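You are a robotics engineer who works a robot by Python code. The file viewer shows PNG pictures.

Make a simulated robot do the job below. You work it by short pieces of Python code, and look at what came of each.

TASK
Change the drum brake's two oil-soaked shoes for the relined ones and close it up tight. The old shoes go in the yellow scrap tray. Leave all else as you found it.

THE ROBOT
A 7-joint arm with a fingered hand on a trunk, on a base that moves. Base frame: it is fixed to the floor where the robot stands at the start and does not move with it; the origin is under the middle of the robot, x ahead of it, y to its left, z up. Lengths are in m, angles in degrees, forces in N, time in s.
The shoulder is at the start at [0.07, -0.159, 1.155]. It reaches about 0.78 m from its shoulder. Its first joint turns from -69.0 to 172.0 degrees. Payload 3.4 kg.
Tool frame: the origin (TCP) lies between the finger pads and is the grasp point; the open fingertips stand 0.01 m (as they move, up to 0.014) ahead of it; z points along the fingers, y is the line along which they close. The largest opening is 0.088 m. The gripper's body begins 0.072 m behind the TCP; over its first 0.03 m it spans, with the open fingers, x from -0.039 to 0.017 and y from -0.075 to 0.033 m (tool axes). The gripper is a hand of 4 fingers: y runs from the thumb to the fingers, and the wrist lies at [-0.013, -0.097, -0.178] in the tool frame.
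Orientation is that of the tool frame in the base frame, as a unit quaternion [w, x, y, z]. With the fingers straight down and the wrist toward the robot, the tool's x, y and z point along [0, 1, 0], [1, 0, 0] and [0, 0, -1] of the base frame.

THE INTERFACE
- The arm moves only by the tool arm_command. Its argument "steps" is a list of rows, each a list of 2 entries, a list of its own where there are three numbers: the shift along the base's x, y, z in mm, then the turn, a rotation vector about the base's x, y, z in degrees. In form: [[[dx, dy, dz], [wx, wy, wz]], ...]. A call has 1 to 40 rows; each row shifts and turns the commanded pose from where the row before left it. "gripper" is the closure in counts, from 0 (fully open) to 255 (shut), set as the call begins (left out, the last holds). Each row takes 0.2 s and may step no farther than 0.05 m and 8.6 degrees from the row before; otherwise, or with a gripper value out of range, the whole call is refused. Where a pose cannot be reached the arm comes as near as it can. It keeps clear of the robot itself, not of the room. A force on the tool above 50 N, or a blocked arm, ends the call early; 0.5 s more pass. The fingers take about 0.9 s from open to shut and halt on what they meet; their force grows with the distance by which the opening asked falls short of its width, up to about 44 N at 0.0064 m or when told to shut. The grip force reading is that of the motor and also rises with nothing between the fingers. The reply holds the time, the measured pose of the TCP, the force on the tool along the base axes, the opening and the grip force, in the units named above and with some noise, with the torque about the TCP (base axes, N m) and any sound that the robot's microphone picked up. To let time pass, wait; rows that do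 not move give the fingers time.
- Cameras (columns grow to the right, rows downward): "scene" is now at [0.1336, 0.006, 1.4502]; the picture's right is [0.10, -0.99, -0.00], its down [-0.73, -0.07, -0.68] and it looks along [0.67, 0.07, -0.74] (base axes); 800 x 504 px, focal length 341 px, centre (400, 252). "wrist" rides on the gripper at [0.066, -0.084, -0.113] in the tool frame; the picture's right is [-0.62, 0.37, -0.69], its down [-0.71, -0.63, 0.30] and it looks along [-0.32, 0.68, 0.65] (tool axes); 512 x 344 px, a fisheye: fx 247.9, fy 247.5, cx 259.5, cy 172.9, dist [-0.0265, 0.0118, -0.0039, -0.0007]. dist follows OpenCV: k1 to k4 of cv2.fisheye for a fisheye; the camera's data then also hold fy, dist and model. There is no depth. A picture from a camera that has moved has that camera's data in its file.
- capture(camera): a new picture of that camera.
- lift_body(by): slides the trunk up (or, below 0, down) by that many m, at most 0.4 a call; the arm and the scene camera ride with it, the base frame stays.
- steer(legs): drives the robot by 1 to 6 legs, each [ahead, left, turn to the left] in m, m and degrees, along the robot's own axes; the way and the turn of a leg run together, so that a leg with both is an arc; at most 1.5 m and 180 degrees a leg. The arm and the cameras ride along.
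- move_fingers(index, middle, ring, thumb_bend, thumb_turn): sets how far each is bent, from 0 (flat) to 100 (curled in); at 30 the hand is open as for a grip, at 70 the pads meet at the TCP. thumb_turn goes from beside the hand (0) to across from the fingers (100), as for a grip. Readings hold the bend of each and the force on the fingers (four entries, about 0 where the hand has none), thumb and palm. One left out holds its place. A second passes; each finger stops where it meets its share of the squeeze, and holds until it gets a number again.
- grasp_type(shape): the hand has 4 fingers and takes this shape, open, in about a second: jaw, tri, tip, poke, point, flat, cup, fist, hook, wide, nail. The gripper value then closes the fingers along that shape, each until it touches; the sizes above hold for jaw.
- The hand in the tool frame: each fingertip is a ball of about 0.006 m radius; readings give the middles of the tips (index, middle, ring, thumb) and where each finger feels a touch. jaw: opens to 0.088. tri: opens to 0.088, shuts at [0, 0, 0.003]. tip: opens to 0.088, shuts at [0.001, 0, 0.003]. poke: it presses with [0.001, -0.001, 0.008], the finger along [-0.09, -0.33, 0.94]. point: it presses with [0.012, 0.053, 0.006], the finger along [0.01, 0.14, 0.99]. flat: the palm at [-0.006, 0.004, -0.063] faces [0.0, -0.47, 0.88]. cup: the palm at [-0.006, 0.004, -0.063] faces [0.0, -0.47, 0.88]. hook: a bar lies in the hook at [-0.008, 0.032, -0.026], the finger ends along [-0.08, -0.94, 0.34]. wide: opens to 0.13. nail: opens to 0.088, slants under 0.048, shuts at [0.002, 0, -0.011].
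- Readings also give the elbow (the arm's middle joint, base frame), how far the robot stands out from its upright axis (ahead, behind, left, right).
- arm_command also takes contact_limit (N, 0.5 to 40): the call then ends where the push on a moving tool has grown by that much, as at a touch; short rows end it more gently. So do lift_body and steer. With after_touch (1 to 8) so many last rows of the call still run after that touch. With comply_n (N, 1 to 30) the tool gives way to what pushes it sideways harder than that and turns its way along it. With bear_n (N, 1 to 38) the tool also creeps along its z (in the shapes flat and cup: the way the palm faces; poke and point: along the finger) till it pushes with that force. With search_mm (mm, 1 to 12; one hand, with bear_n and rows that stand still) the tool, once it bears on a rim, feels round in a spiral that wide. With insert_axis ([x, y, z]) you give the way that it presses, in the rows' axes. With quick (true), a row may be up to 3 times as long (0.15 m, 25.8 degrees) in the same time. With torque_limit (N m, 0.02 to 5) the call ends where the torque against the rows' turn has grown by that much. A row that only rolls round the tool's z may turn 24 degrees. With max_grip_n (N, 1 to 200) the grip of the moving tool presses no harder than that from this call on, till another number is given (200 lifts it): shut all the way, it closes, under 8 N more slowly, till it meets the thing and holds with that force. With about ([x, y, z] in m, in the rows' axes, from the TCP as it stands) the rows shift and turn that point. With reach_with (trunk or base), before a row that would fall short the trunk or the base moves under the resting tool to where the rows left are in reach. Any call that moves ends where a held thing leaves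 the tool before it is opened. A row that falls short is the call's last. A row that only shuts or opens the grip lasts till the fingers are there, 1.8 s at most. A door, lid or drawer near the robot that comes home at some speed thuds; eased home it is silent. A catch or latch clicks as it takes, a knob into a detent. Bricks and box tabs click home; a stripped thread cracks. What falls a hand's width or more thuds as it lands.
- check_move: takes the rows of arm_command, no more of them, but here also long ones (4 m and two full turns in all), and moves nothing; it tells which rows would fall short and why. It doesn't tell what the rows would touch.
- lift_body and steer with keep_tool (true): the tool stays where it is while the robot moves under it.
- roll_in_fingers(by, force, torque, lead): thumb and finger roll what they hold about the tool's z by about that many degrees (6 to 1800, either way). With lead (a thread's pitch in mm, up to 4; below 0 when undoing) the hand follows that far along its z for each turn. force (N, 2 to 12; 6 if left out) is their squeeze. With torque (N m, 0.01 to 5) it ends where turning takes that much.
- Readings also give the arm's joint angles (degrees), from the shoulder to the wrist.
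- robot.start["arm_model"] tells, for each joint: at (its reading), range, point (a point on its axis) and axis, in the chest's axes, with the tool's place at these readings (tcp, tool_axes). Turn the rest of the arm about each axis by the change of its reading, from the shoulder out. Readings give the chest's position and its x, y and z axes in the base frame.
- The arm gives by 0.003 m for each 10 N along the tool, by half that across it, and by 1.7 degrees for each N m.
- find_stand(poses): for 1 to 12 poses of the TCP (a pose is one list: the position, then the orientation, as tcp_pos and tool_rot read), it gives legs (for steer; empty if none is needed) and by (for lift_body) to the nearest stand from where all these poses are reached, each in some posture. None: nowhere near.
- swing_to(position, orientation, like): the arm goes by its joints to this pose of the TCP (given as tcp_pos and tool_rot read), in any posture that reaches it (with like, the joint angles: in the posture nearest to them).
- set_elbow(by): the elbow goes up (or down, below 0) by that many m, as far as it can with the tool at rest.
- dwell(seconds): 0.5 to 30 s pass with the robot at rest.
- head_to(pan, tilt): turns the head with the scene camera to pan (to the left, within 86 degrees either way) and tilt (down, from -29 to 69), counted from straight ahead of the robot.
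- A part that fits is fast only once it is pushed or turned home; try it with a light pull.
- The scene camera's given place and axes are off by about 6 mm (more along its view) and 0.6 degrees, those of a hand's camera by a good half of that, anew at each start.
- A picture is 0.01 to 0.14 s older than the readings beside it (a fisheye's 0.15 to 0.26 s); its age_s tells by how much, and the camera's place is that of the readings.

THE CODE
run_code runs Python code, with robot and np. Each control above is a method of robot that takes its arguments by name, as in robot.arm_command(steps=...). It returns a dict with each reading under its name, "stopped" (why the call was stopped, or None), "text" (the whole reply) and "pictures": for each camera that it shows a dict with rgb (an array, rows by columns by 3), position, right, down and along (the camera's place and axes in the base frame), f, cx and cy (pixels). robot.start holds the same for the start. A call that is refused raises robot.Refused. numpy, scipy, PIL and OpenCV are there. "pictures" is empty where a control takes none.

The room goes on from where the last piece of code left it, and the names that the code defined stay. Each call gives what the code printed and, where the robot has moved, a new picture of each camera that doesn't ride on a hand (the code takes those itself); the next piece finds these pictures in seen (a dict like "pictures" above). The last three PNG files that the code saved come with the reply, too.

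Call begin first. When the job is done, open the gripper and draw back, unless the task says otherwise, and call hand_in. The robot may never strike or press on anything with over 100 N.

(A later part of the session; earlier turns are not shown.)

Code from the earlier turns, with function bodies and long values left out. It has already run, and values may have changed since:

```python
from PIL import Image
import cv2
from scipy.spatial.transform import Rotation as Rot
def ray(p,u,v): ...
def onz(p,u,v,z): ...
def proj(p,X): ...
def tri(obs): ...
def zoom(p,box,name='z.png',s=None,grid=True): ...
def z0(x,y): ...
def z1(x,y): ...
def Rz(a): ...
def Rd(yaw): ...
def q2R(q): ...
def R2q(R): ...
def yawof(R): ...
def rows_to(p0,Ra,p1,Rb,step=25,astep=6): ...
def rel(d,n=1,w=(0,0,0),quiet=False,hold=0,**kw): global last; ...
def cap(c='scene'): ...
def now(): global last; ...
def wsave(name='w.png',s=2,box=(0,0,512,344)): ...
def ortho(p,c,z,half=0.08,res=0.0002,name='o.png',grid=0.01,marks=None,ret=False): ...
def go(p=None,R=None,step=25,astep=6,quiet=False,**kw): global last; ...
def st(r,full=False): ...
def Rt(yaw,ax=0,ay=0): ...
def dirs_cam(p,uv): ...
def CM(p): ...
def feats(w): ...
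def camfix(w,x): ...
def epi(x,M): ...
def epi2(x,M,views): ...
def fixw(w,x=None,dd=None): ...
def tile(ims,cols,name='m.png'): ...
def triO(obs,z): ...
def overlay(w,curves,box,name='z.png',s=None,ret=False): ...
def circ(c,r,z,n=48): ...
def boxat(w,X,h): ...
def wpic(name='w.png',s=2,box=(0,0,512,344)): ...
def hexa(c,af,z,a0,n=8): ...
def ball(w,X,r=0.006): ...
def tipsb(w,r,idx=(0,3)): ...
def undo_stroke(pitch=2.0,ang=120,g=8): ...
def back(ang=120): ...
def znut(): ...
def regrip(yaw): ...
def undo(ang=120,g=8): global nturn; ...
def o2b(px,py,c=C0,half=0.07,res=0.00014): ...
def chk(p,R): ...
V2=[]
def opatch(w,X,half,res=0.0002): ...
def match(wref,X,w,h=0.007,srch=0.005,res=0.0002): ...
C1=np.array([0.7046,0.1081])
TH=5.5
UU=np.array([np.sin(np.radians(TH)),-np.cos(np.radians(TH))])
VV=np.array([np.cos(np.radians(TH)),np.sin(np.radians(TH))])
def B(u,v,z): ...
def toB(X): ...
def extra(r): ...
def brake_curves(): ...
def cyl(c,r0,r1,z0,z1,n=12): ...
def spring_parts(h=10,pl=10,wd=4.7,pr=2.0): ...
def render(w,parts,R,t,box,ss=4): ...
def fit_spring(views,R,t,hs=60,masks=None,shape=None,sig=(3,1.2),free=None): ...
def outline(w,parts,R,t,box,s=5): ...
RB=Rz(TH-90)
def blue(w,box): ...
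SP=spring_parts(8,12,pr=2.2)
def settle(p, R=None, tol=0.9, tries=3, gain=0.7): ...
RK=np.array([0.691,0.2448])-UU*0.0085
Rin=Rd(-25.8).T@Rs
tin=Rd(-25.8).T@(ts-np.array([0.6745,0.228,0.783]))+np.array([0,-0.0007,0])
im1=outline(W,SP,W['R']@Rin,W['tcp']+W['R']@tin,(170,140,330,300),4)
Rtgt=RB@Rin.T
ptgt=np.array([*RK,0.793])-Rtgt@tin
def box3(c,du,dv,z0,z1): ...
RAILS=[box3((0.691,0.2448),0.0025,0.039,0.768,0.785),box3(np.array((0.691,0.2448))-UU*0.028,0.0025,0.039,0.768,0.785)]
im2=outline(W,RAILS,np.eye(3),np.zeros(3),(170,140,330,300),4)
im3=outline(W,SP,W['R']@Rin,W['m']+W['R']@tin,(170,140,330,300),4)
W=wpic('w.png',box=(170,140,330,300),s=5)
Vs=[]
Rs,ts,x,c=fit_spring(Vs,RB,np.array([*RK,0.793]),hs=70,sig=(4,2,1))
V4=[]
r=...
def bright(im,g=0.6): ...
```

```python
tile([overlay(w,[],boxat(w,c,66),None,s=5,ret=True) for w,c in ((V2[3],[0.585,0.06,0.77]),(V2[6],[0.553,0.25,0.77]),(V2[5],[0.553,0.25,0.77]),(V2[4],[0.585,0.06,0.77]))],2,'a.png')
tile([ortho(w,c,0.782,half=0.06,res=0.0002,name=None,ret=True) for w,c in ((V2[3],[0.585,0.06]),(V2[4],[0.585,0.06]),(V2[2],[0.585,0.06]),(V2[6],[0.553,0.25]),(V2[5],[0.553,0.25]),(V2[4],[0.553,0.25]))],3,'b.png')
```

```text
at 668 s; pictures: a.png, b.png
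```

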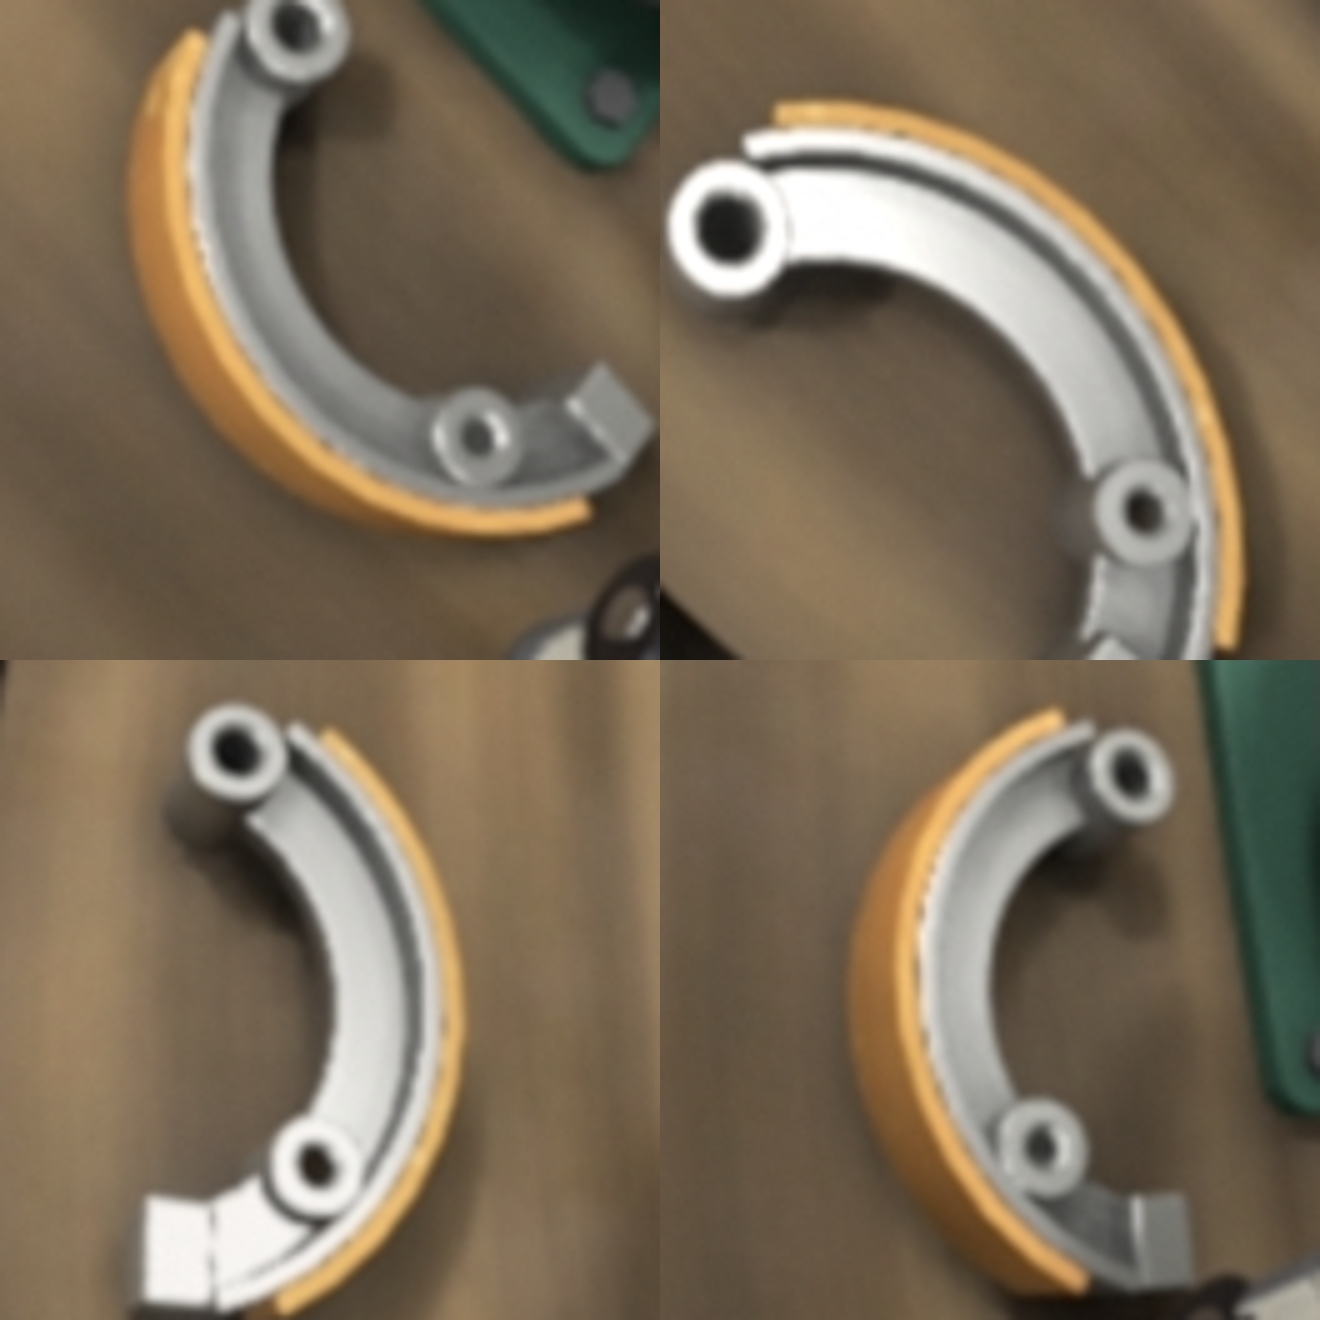

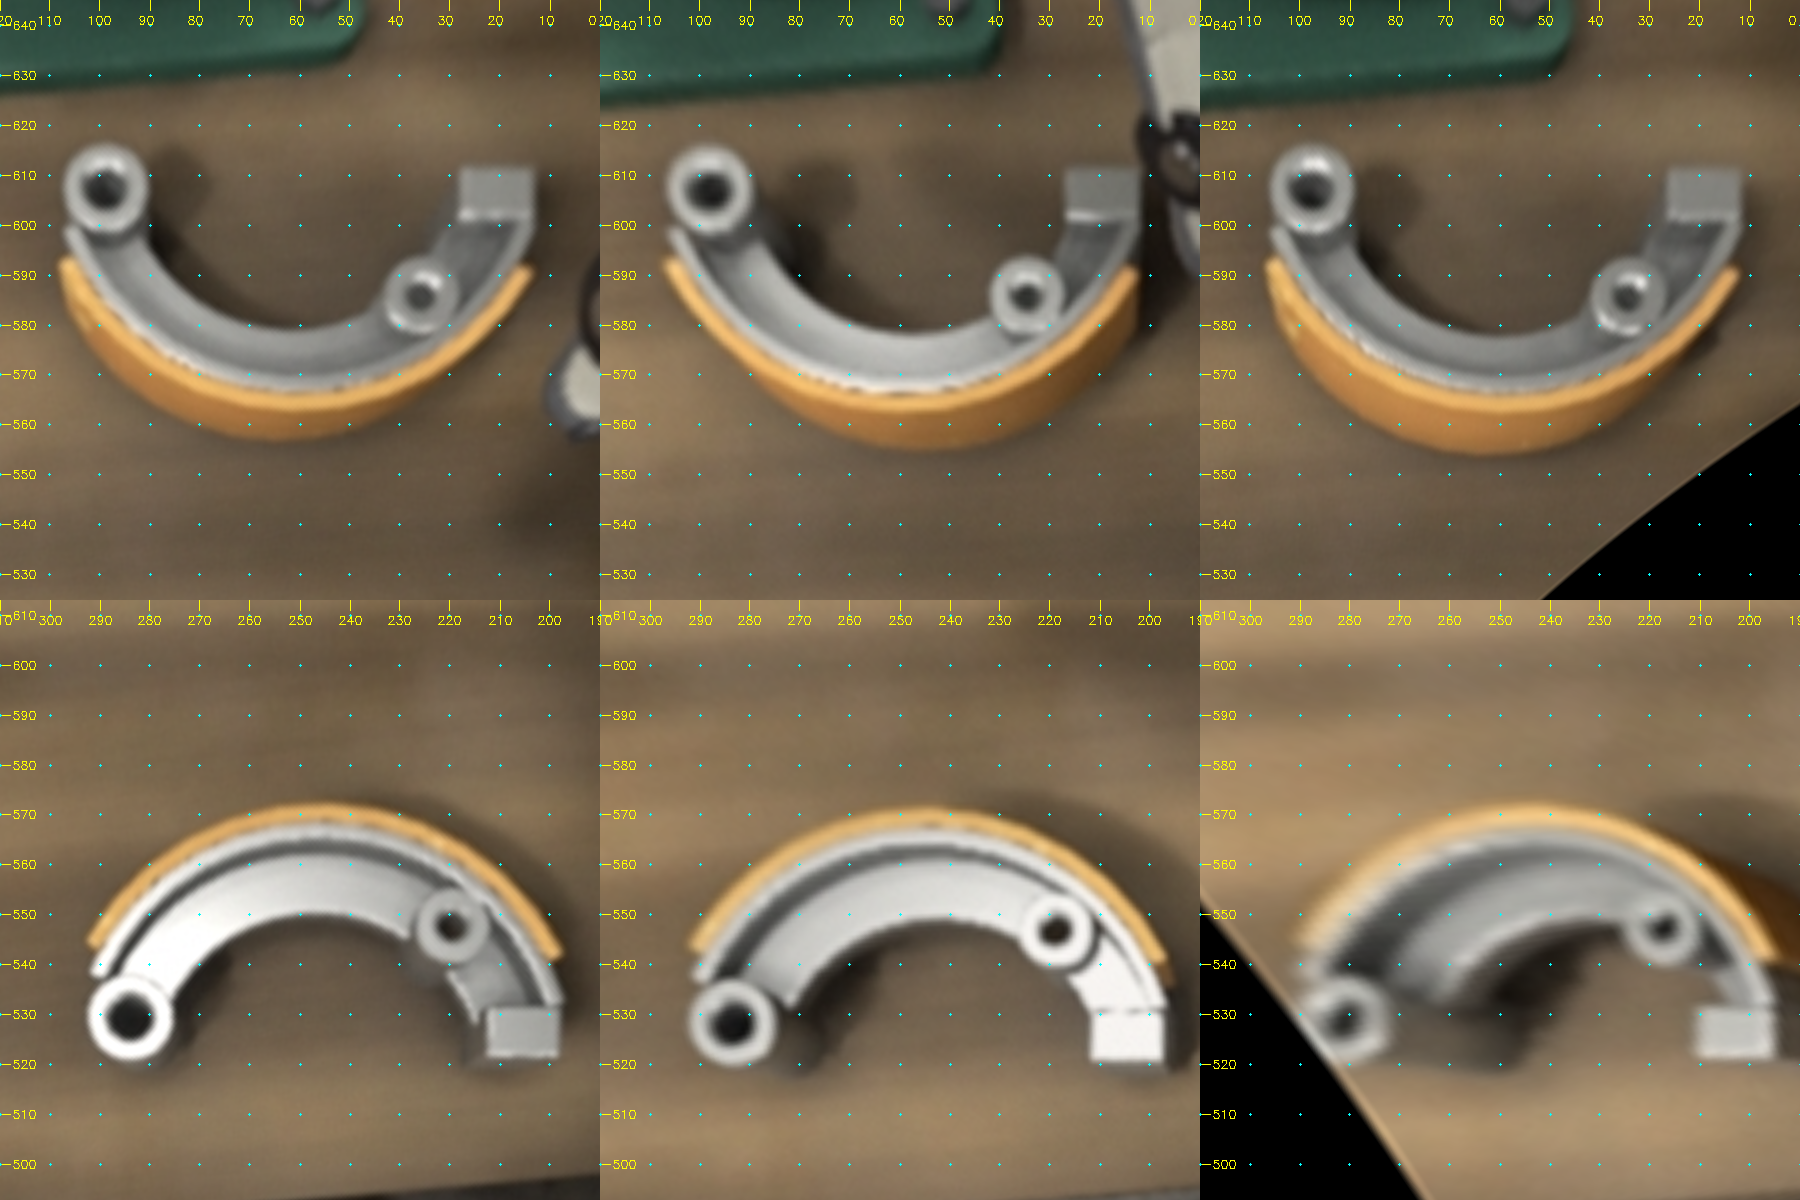

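```python
def arc(r,a0,a1,z,s,n=40):
    a=np.radians(np.linspace(a0,a1,n)); return np.stack([r*np.cos(a),s*r*np.sin(a),np.full(n,z)],-1)
def c3(u,v,r,z,n=20):
    a=np.linspace(0,2*np.pi,n,endpoint=False); return np.stack([u+r*np.cos(a),v+r*np.sin(a),np.full(n,z)],-1)
def shoe_curves(s):
    # local frame: x=u, y=v, z=0 at the shoe's top; s=-1 near shoe, +1 far shoe
    pad=np.array([[33,3.7*s,0],[47,3.7*s,0],[47,14*s,0],[33,14*s,0],[33,3.7*s,0]]); pad=np.vstack([np.linspace(pad[k],pad[k+1],6) for k in range(4)])
    return [np.vstack([c3(-39.4,10.2*s,9,0,28),c3(-39.4,10.2*s,4.5,0),c3(25.3,31*s,7.3,0),c3(25.3,31*s,3.2,0,12)])/1000,
            np.vstack([arc(53,27,152,0,s),arc(46,17,158,0,s),pad])/1000,np.vstack([arc(33.5,25,150,-8,s),arc(53,27,152,-20,s),c3(-39.4,10.2*s,9,-20,28)])/1000]
def place(curves,R,t): return [c@R.T+t for c in curves]
r=go(B(0,-49.5,0.90),TH,quiet=True)
r=robot.grasp_type(shape='tri')
r=rel([0,0,0],hold=2,gripper=211,max_grip_n=12); print(r['fingertips'])
r=go(B(0,-49.5,0.845),TH,step=5,contact_limit=2)
W=settle(B(0,-49.5,0.838))
im=overlay(W,place(shoe_curves(-1),RB,B(0,0,0.823))+[tipsb(W,last,(0,1,3))]+brake_curves()[:2],(150,110,350,300),None,ret=True); Image.fromarray(bright(im,0.7)).save('z.png')
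S=cap(); u,v=proj(S,last['tcp_pos'])[0]; zoom(S,(int(u)-50,int(v)-50,int(u)+50,int(v)+50),'s.png')
```

```text
t=675.9 p=[0.6527, 0.1023, 0.9003] yaw=5.7 z=[-0.004  0.004 -1.   ] F=[0.08, 0.04, 0.16] M=[0.01, 0.01, -0.01] gap=0.0138 gf=0.1 ff=[0.0, 0.1, 0.1, 0.0, 0.1, 0.0]  
[[0.0079, 0.0128, 0.0031], [-0.0071, 0.0148, 0.0031], [-0.0214, -0.006, -0.0464], [-0.0003, -0.0129, 0.0026]]
t=679.5 p=[0.6572, 0.1043, 0.8454] yaw=5.6 z=[ 0.002 -0.007 -1.   ] F=[0.5, -0.2, -0.1] M=[-0.01, 0.0, -0.03] gap=0.0137 gf=0.0 ff=[0.0, 0.0, 0.0, 0.0, 0.1, 0.1]  
settled, err [-0.5  0.7  1.2] yaw 5.6
at 684 s; pictures: scene, z.png, s.png
```

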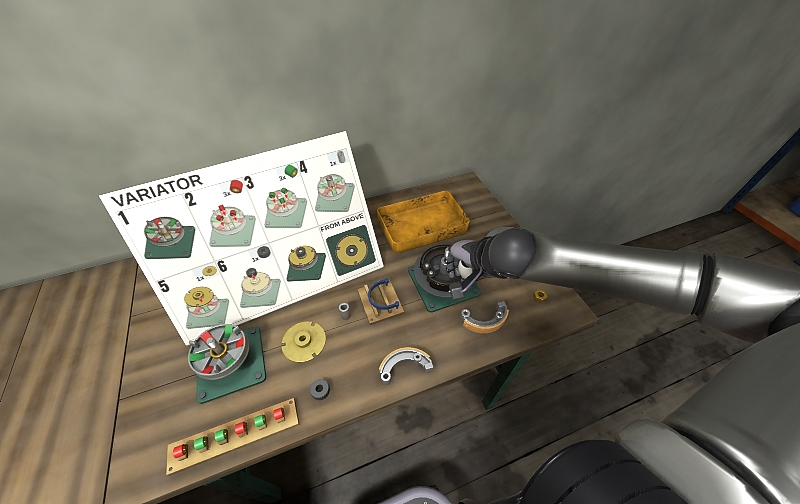

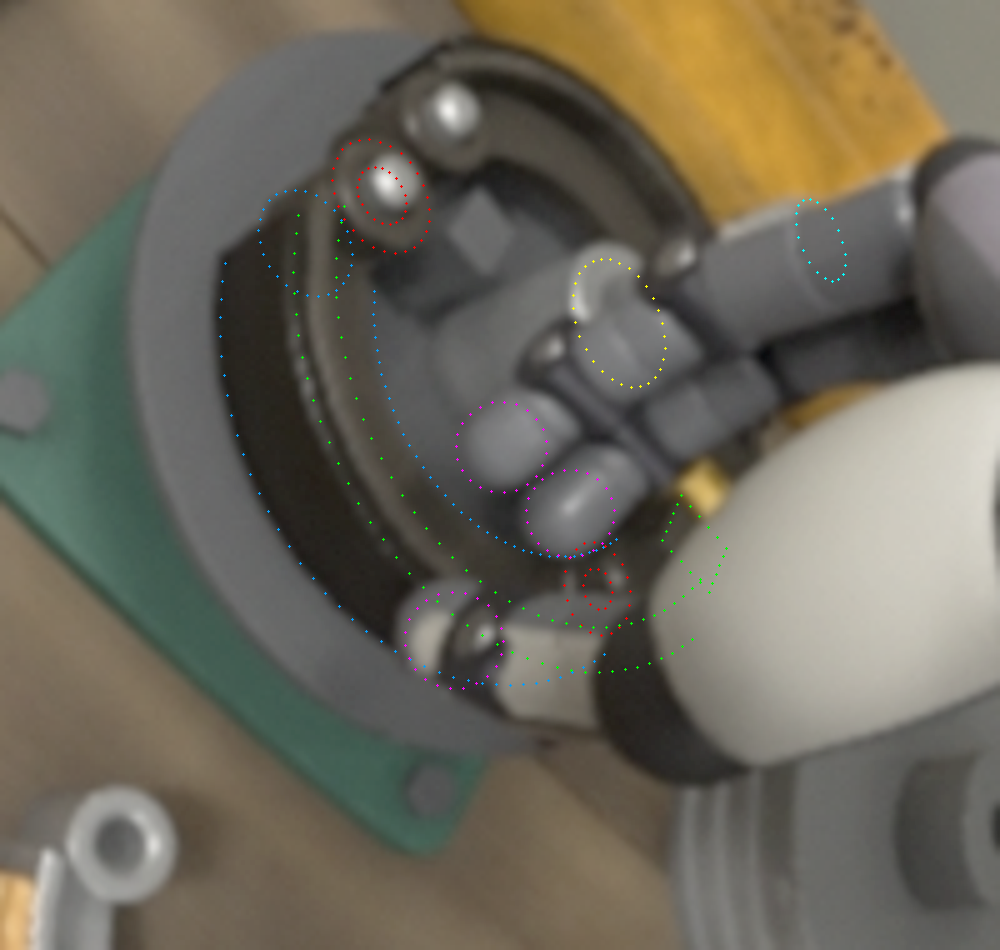

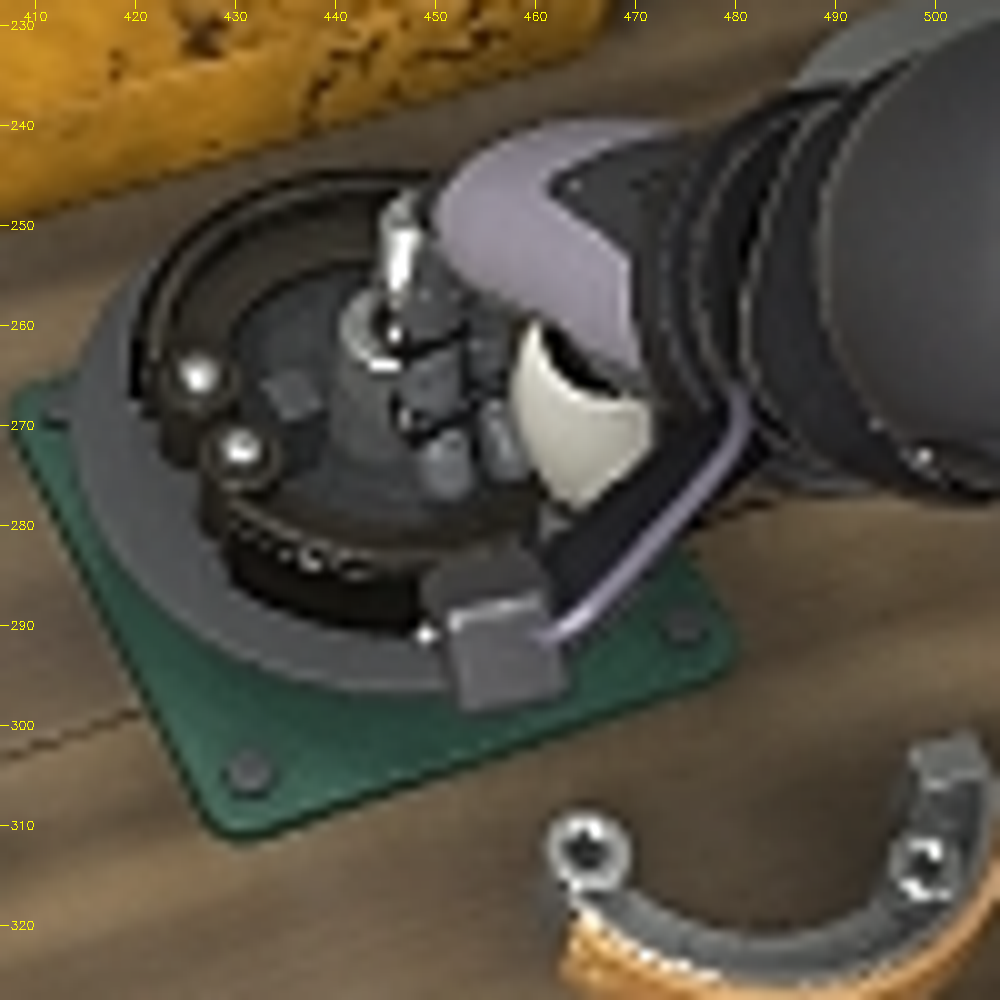

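```python
r=rel([0,0,-20],n=22,contact_limit=2.5); print(toB(r['tcp_pos']),r['fingertips'])
W=wpic(None)
im=overlay(W,place(shoe_curves(-1),RB,B(0,0,0.823))+[tipsb(W,last,(0,1,3))]+brake_curves()[:2],(150,110,350,300),None,ret=True); Image.fromarray(bright(im,0.7)).save('z.png')
```

```text
t=687.6 p=[0.6548, 0.1035, 0.825] yaw=5.6 z=[ 0.    -0.003 -1.   ] F=[-0.9, -0.6, 1.0] M=[0.01, 0.0, -0.02] gap=0.0147 gf=0.1 ff=[0.9, 0.4, 0.0, 0.0, 0.0, 0.0] STOP stopped in row 17: the force on the tool changed by as much as was asked; the commanded pose now lies on the row's line, as far along as the tool got touch: [[0.0077, 0.0142, 0.0097], [-0.0108, 0.0122, 0.01], -, -]
[ -0.2 -50.  825. ] [[0.0077, 0.0127, 0.0031], [-0.007, 0.0141, 0.0031], [-0.0214, -0.006, -0.0464], [0.0002, -0.014, 0.0031]]
at 688 s; pictures: scene, z.png
```

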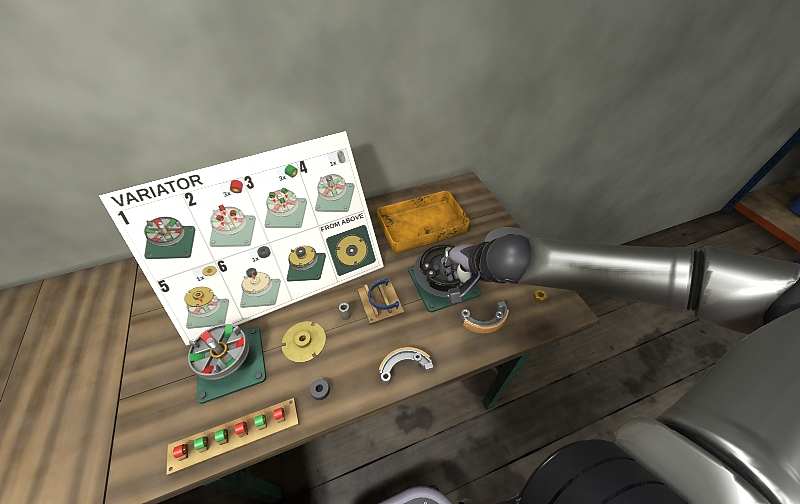

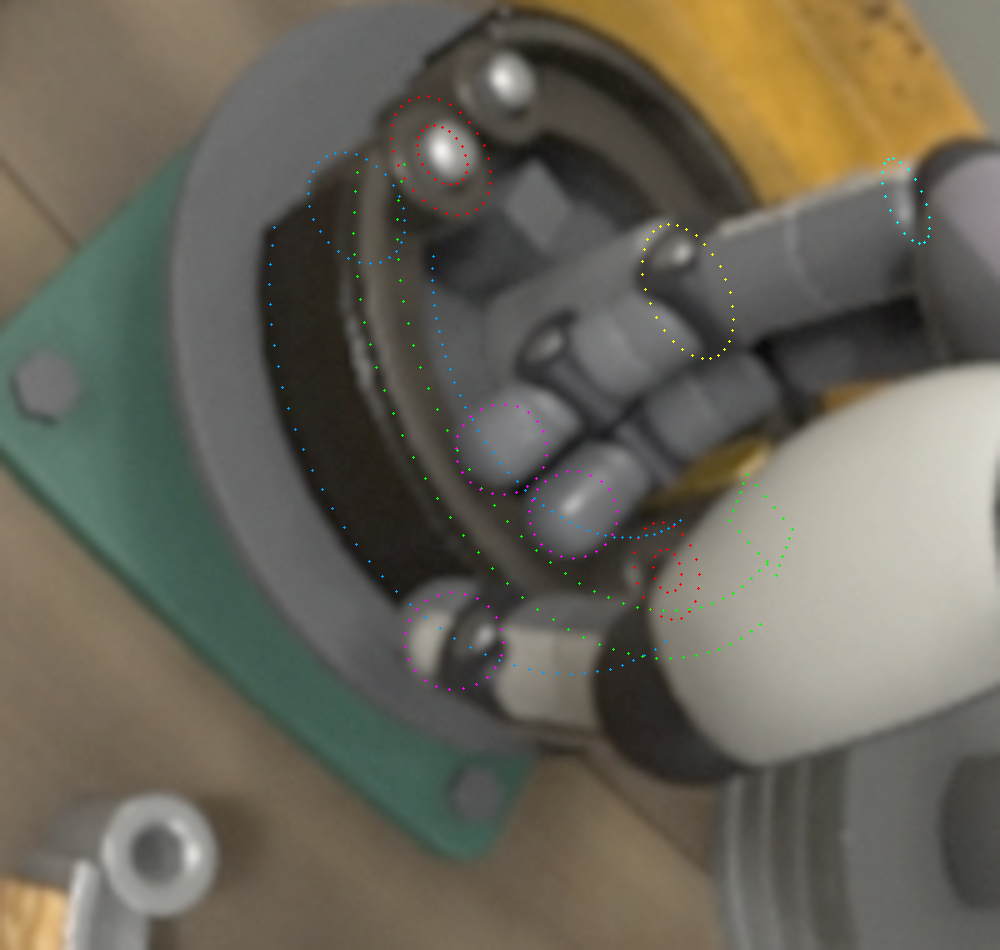

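```python
r=rel([0,0,-1.5],hold=2)
r=rel([0,0,0],hold=4,gripper=255,max_grip_n=12); print(toB(r['tcp_pos']),r['fingertips'])
Wn0=wpic(None)
for k in range(3):
    r=rel([0,0,2],hold=2,quiet=True); print(toB(r['tcp_pos']),r['mean force'],r['moment'],r['finger_gap'],r['finger forces'],r['stopped'],extra(r))
W=wpic(None)
b=(170,110,330,270)
tile([bright(overlay(w,[],b,None,s=5,ret=True),0.7) for w in (Wn0,W)],2)
```

```text
t=688.7 p=[0.6547, 0.1038, 0.8251] yaw=5.4 z=[ 0.003 -0.006 -1.   ] F=[0.57, -1.07, 3.14] M=[0.02, -0.06, -0.03] gap=0.0139 gf=0.0 ff=[3.3, 0.1, 0.0, 0.0, 0.0, 0.1]  touch: [[0.0072, 0.0133, 0.01], -, -, -]
t=690.4 p=[0.6558, 0.1045, 0.8257] yaw=5.7 z=[ 0.003 -0.003 -1.   ] F=[0.05, 0.3, 3.6] M=[0.02, -0.03, 0.02] gap=0.0034 gf=12.0 ff=[9.2, 5.3, 0.1, 0.0, 12.2, 0.1]  touch: [[0.0069, 0.0047, 0.0047], [-0.0073, 0.0038, 0.0036], -, [-0.0007, -0.0046, 0.0028]]
[ -1.1 -48.9 825.7] [[0.008, 0.0069, 0.0029], [-0.0073, 0.0072, 0.0032], [-0.0213, -0.0057, -0.0514], [-0.0001, -0.0088, 0.0027]]
[ -0.7 -49.2 825.9] [-0.32, 2.1, 0.31] [0.06, -0.04, -0.04] 0.0034 [7.0, 5.5, 0.1, 0.1, 11.7, 0.1] None touch: [[0.0069, 0.0035, 0.0037], [-0.008, 0.0036, 0.0027], -, [0.0003, -0.0038, 0.0026]]
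[  0.3 -49.9 827.6] [-0.84, 2.06, -1.69] [-0.02, 0.01, 0.0] 0.0034 [5.7, 5.6, 0.1, 0.0, 11.6, 0.1] None touch: [[0.0081, 0.0041, 0.0028], [-0.0084, 0.0041, 0.0027], -, [0.0, -0.0048, 0.003]]
[ -0.8 -49.6 828.9] [-0.49, 4.06, -2.97] [0.0, 0.03, -0.01] 0.003 [6.0, 5.6, 0.1, 0.1, 11.4, 0.0] None touch: [[0.0072, 0.0036, 0.0029], [-0.0073, 0.0042, 0.0034], -, [0.0001, -0.0039, 0.0034]]
at 694 s; pictures: scene, m.png
```

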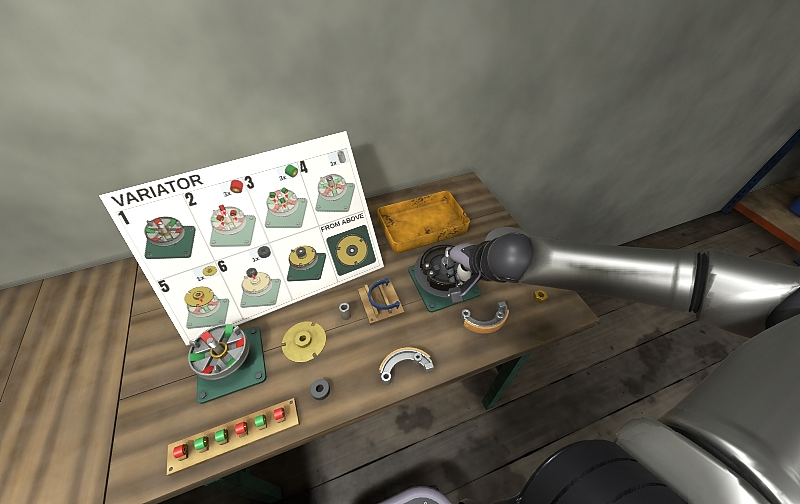

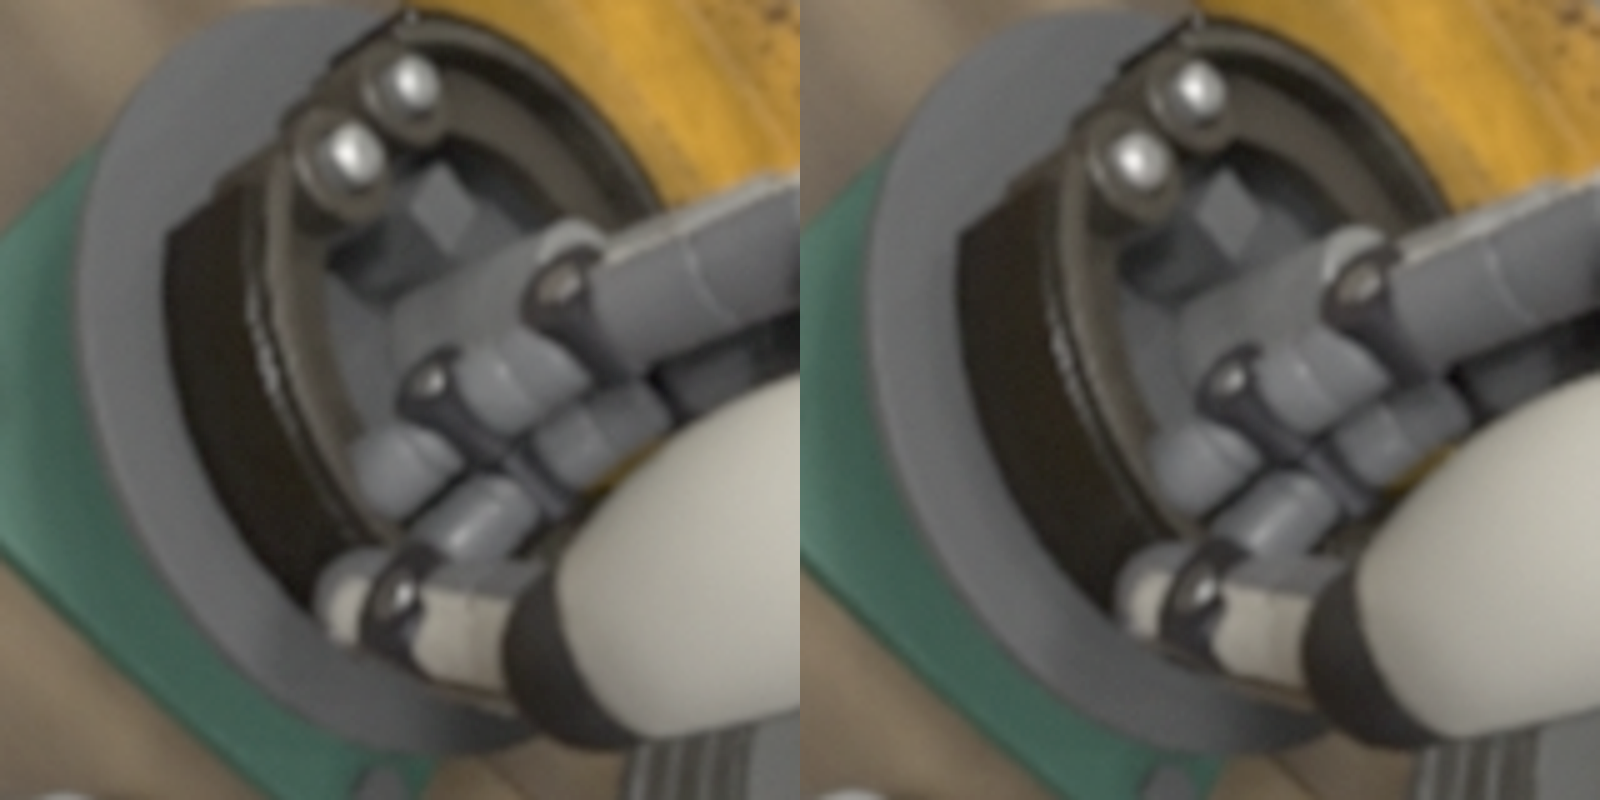

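```python
def lift_soft(total,step=1.5,k=0.2,fmax=7,fz0=-0.6,verbose=True):
    done=0; f=np.array(robot.dwell(seconds=0.5)['mean force'])
    for it in range(60):
        lat=np.clip(f[:2]*k*(abs(f[:2])>0.7),-0.8,0.8)
        dz=step if (np.hypot(*f[:2])<2.5 and f[2]>-4) or it%3==2 else 0
        r=rel([lat[0],lat[1],dz],hold=3,quiet=True); f=np.array(r['mean force']); done+=dz
        if verbose: print(round(done,1),toB(r['tcp_pos']),f,r['moment'],r['finger_gap'],r['finger forces'][:2],r['finger forces'][4],r['stopped'] or '')
        if r['stopped'] or f[2]<-fmax or done>=total: break
    return r
r=lift_soft(9)
W=wpic(None)
tile([bright(overlay(w,[],b,None,s=5,ret=True),0.7) for w in (Wn0,W)],2)
```

```text
0 [ -0.7 -49.4 828.9] [-1.24  2.63 -2.54] [-0.01, 0.04, -0.03] 0.0028 [5.4, 5.9] 12.3 
0 [ -0.6 -49.7 829.5] [ 0.09  1.3  -2.43] [-0.01, 0.01, 0.0] 0.0028 [5.7, 6.4] 11.5 
1.5 [ -1.  -49.7 830.8] [-0.78  0.79 -4.73] [0.01, 0.01, 0.0] 0.0026 [5.2, 5.8] 11.8 
1.5 [ -1.3 -49.7 830.8] [ 0.65  0.89 -4.91] [0.04, 0.0, 0.01] 0.0026 [5.3, 6.1] 10.4 
1.5 [ -1.3 -49.7 830.8] [ 0.67  1.38 -4.48] [0.01, 0.01, 0.0] 0.0026 [5.4, 6.2] 10.3 
3.0 [ -2.6 -50.2 833.3] [ 0.2  -0.12 -3.21] [-0.02, -0.01, -0.04] 0.0 [0.0, 0.0] 0.1 stopped in row 4: the held thing left the tool; the commanded pose is now the measured one
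at 701 s; pictures: scene, m.png
```

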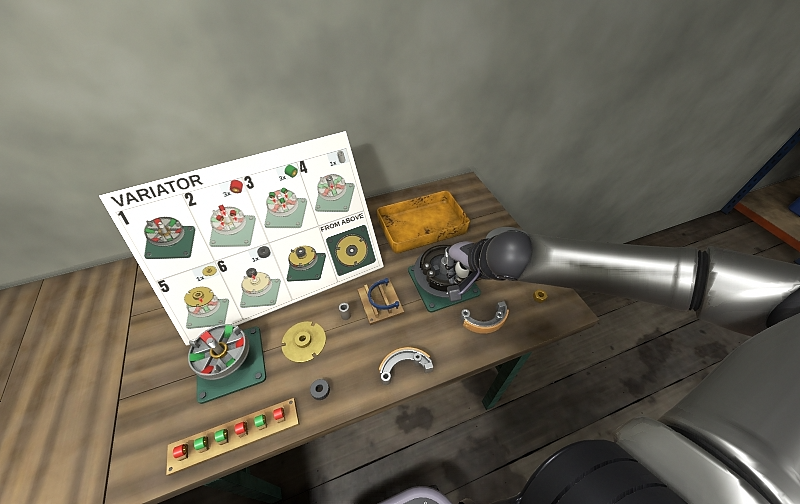

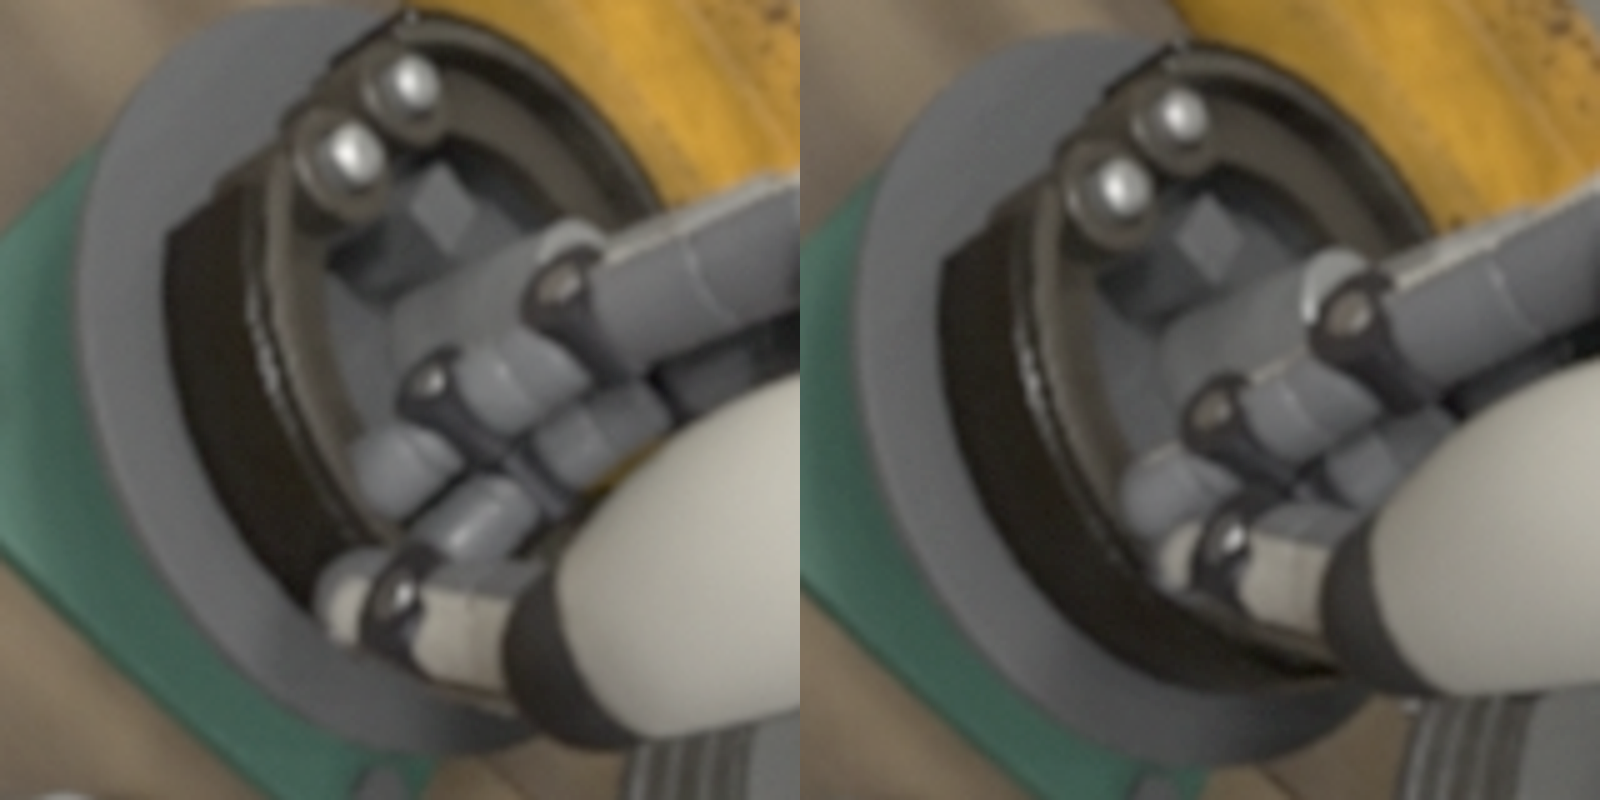

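```python
r=rel([0,0,5],hold=1,gripper=211)
W=settle(B(0,-49.5,0.836))
r=rel([0,0,-9.5],n=10,contact_limit=2); print(toB(r['tcp_pos']))
PN=B(-39.4,-10.2,0.823); PF=B(-39.4,10.2,0.823)
p,_=now()
ab=(np.array([*PN[:2],p[2]])-p).tolist()
r=robot.arm_command(steps=[[[0,0,0],[0,0,-1.25]]]*20,about=ab,contact_limit=3); st(r); print(toB(r['tcp_pos']))
W=wpic(None)
def shoe_pose(s,swing):
    P=PF if s>0 else PN; R=Rz(TH-90+s*swing); return R,P-R@np.array([-0.0394,0.0102*s,0])
im=overlay(W,place(shoe_curves(-1),*shoe_pose(-1,20))+[tipsb(W,last,(0,1,3))]+brake_curves()[:2],(150,110,350,300),None,ret=True); Image.fromarray(bright(im,0.7)).save('z.png')
```

```text
t=701.6 p=[0.6542, 0.1066, 0.8391] yaw=5.6 z=[ 0.002 -0.007 -1.   ] F=[0.3, 0.2, 0.6] M=[0.01, -0.03, 0.02] gap=0.0139 gf=0.2 ff=[0.1, 0.0, 0.1, 0.1, 0.1, 0.0]  
settled, err [-0.9  0.4  0.8] yaw 5.6
t=708.1 p=[0.6566, 0.1037, 0.8286] yaw=5.6 z=[ 0.002 -0.004 -1.   ] F=[0.4, -0.3, 0.6] M=[-0.01, -0.02, -0.02] gap=0.0149 gf=0.1 ff=[0.1, 0.0, 0.0, 0.1, 0.1, 0.1]  
[ -0.2 -48.2 828.6]
t=713.2 p=[0.6418, 0.1205, 0.8265] yaw=-19.4 z=[-0.001 -0.006 -1.   ] F=[-0.1, 0.1, 0.2] M=[-0.02, -0.01, 0.0] gap=0.0144 gf=0.0 ff=[0.1, 0.4, 0.1, 0.1, 0.0, 0.1]  
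[-18.4 -61.3 826.5]
at 714 s; pictures: scene, z.png
```

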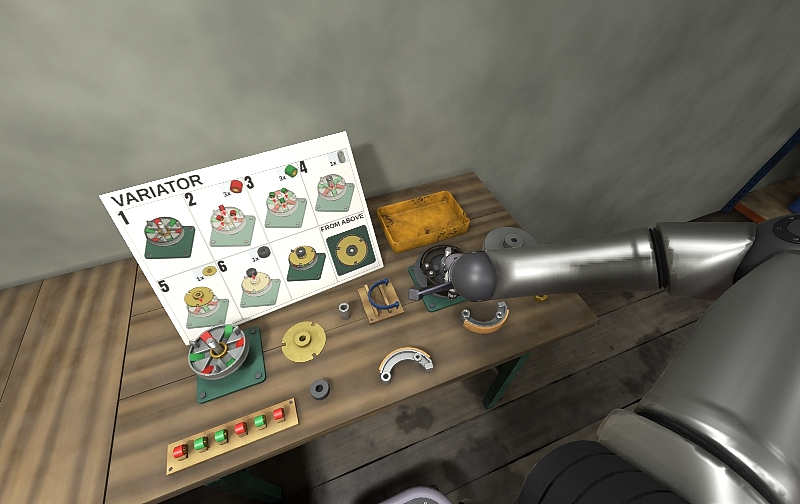

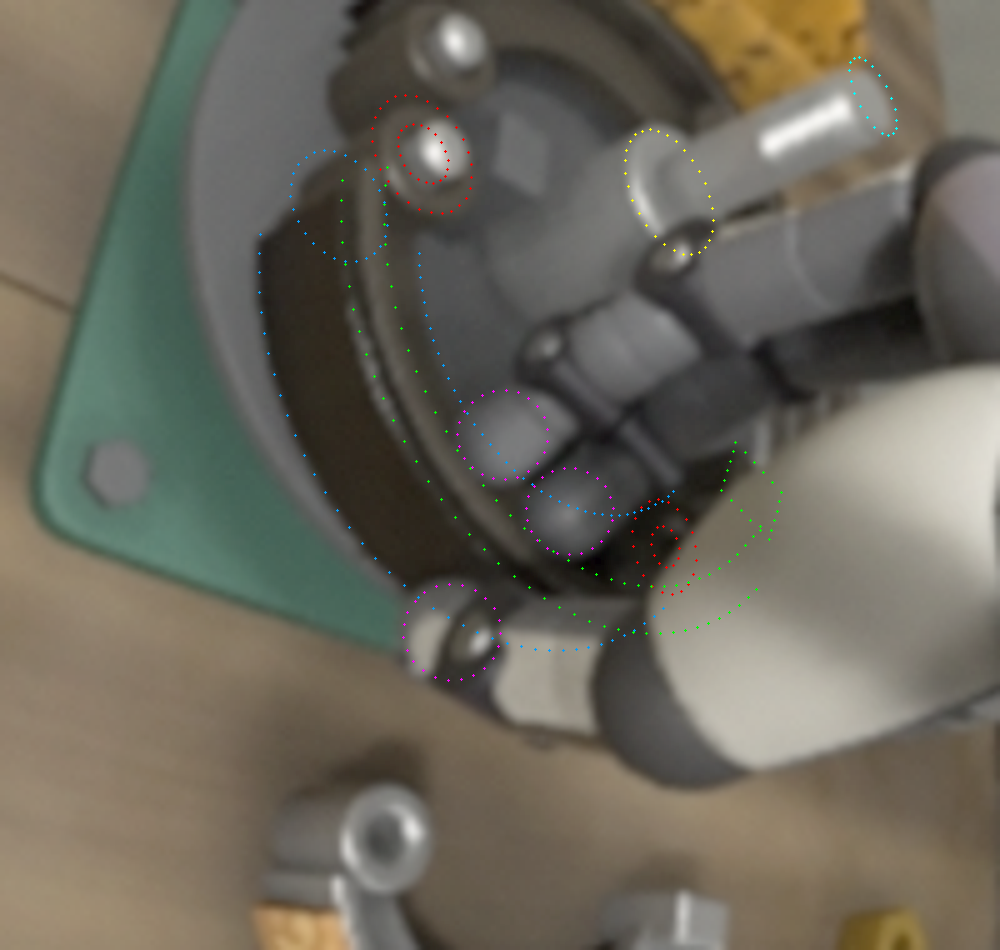

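```python
r=rel([0,0,20],n=4,quiet=True)
r=go([0.66,0.08,0.89],-15,quiet=True)
W=wpic(None)
def orth_over(w,c,z,curves,half=0.07,res=0.00015,g=0.65):
    im=bright(ortho(w,c,z,half=half,res=res,name=None,ret=True),g).copy()
    cols=[(255,0,0),(0,255,0),(0,128,255),(255,0,255)]
    for k,cv_ in enumerate(curves):
        o=w['position']; Y=o+(cv_-o)*((z-o[2])/(cv_[:,2]-o[2]))[:,None]
        for y in Y: cv2.circle(im,(int((c[1]+half-y[1])/res),int((c[0]+half-y[0])/res)),1,cols[k%4],-1)
    return im
Image.fromarray(orth_over(W,(0.68,0.11),0.823,place(shoe_curves(-1),*shoe_pose(-1,20)))).save('o.png')
```

```text
at 718 s; pictures: scene, o.png
```

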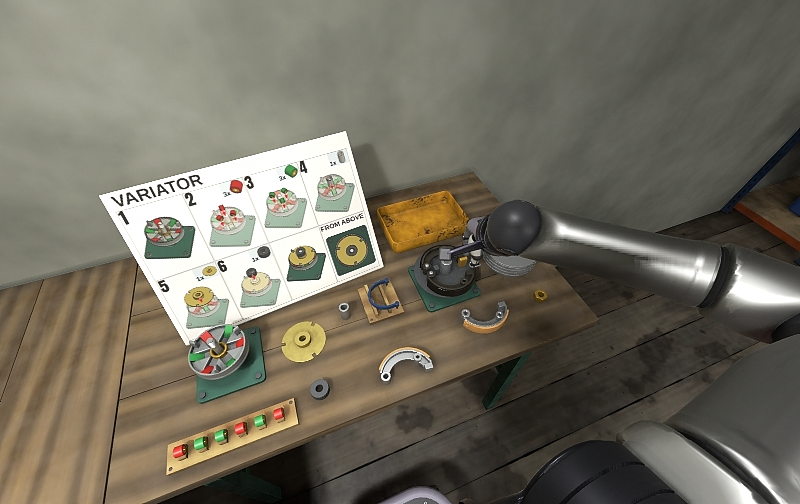

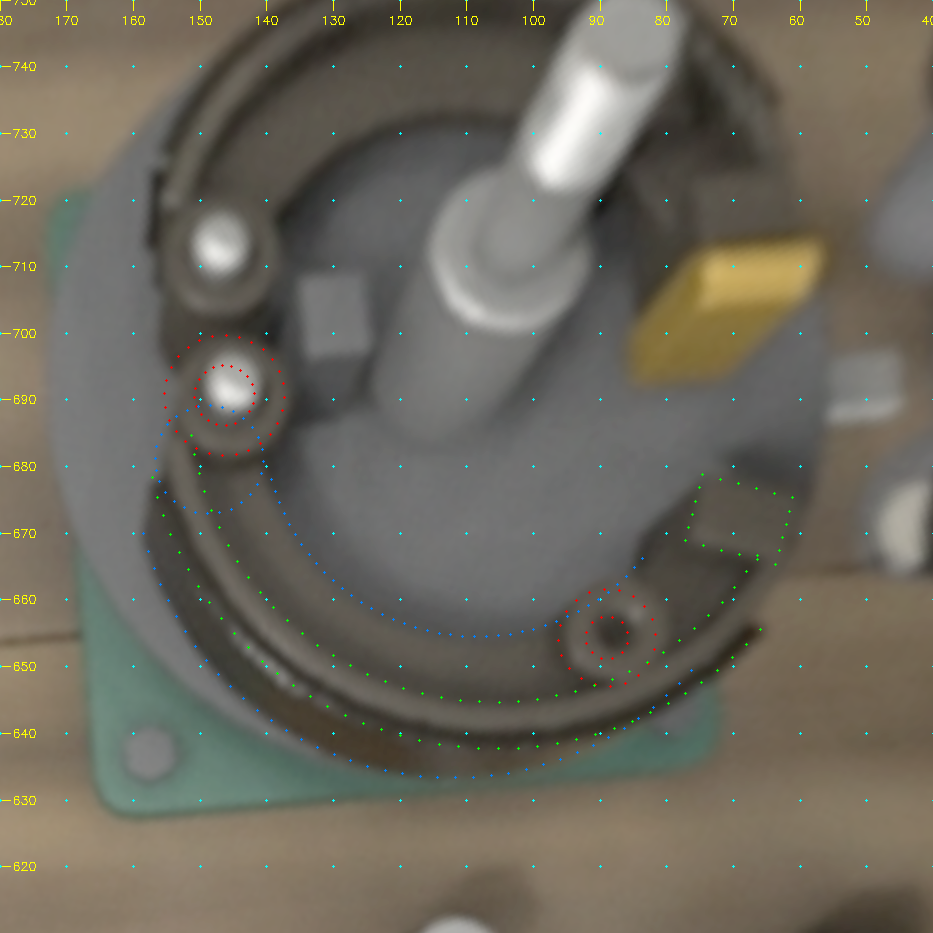

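```python
def grip_pose(s,R,t,phi,r=42.8,dz=-10+3):
    # R,t: shoe frame (z=0 at its top). Tool y points inward for the near shoe, outward for the far one.
    a=np.radians(phi); pos=R@np.array([r*np.cos(a),s*r*np.sin(a),dz])/1000+t
    out=R@np.array([np.cos(a),s*np.sin(a),0]); y=out*s
    return pos,float(np.degrees(np.arctan2(y[1],y[0])))
Rsh,tsh=shoe_pose(-1,20)
gp,gy=grip_pose(-1,Rsh,tsh,103); print(gp,gy)
r=rel([0,0,0],hold=1,gripper=172,max_grip_n=20); print(r['fingertips'])
r=go(gp+[0,0,0.07],gy,quiet=True)
r=go(gp+[0,0,0.03],gy,step=5,contact_limit=2,quiet=True)
W=settle(gp+[0,0,0.022])
r=rel([0,0,-21],n=14,contact_limit=2); print(toB(r['tcp_pos']))
W=settle(gp)
im=overlay(W,place(shoe_curves(-1),Rsh,tsh)+[tipsb(W,last,(0,1,3))]+brake_curves()[:2],(150,110,350,300),None,ret=True); Image.fromarray(bright(im,0.7)).save('z.png')
```

```text
[0.6527 0.1254 0.816 ] -27.5
t=718.5 p=[0.6588, 0.082, 0.8896] yaw=-15.1 z=[-0.002  0.003 -1.   ] F=[-0.19, -0.09, 0.09] M=[0.03, -0.02, -0.02] gap=0.0276 gf=0.1 ff=[0.1, 0.0, 0.0, 0.0, 0.1, 0.1]  
[[0.0083, 0.0203, 0.003], [-0.0067, 0.0196, 0.0034], [-0.0206, -0.0054, -0.0467], [0.0, -0.0217, 0.0014]]
settled, err [-0.2  0.2 -0.4] yaw -27.5
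t=730.1 p=[0.6532, 0.1245, 0.8173] yaw=-27.5 z=[-0.004 -0.    -1.   ] F=[-1.2, 0.1, 0.5] M=[0.03, 0.01, -0.01] gap=0.0281 gf=0.0 ff=[0.0, 0.0, 0.0, 0.0, 0.1, 0.0]  
[-21.3 -49.6 817.3]
settled, err [-0.3  0.3 -0.1] yaw -27.5
at 733 s; pictures: scene, z.png
```

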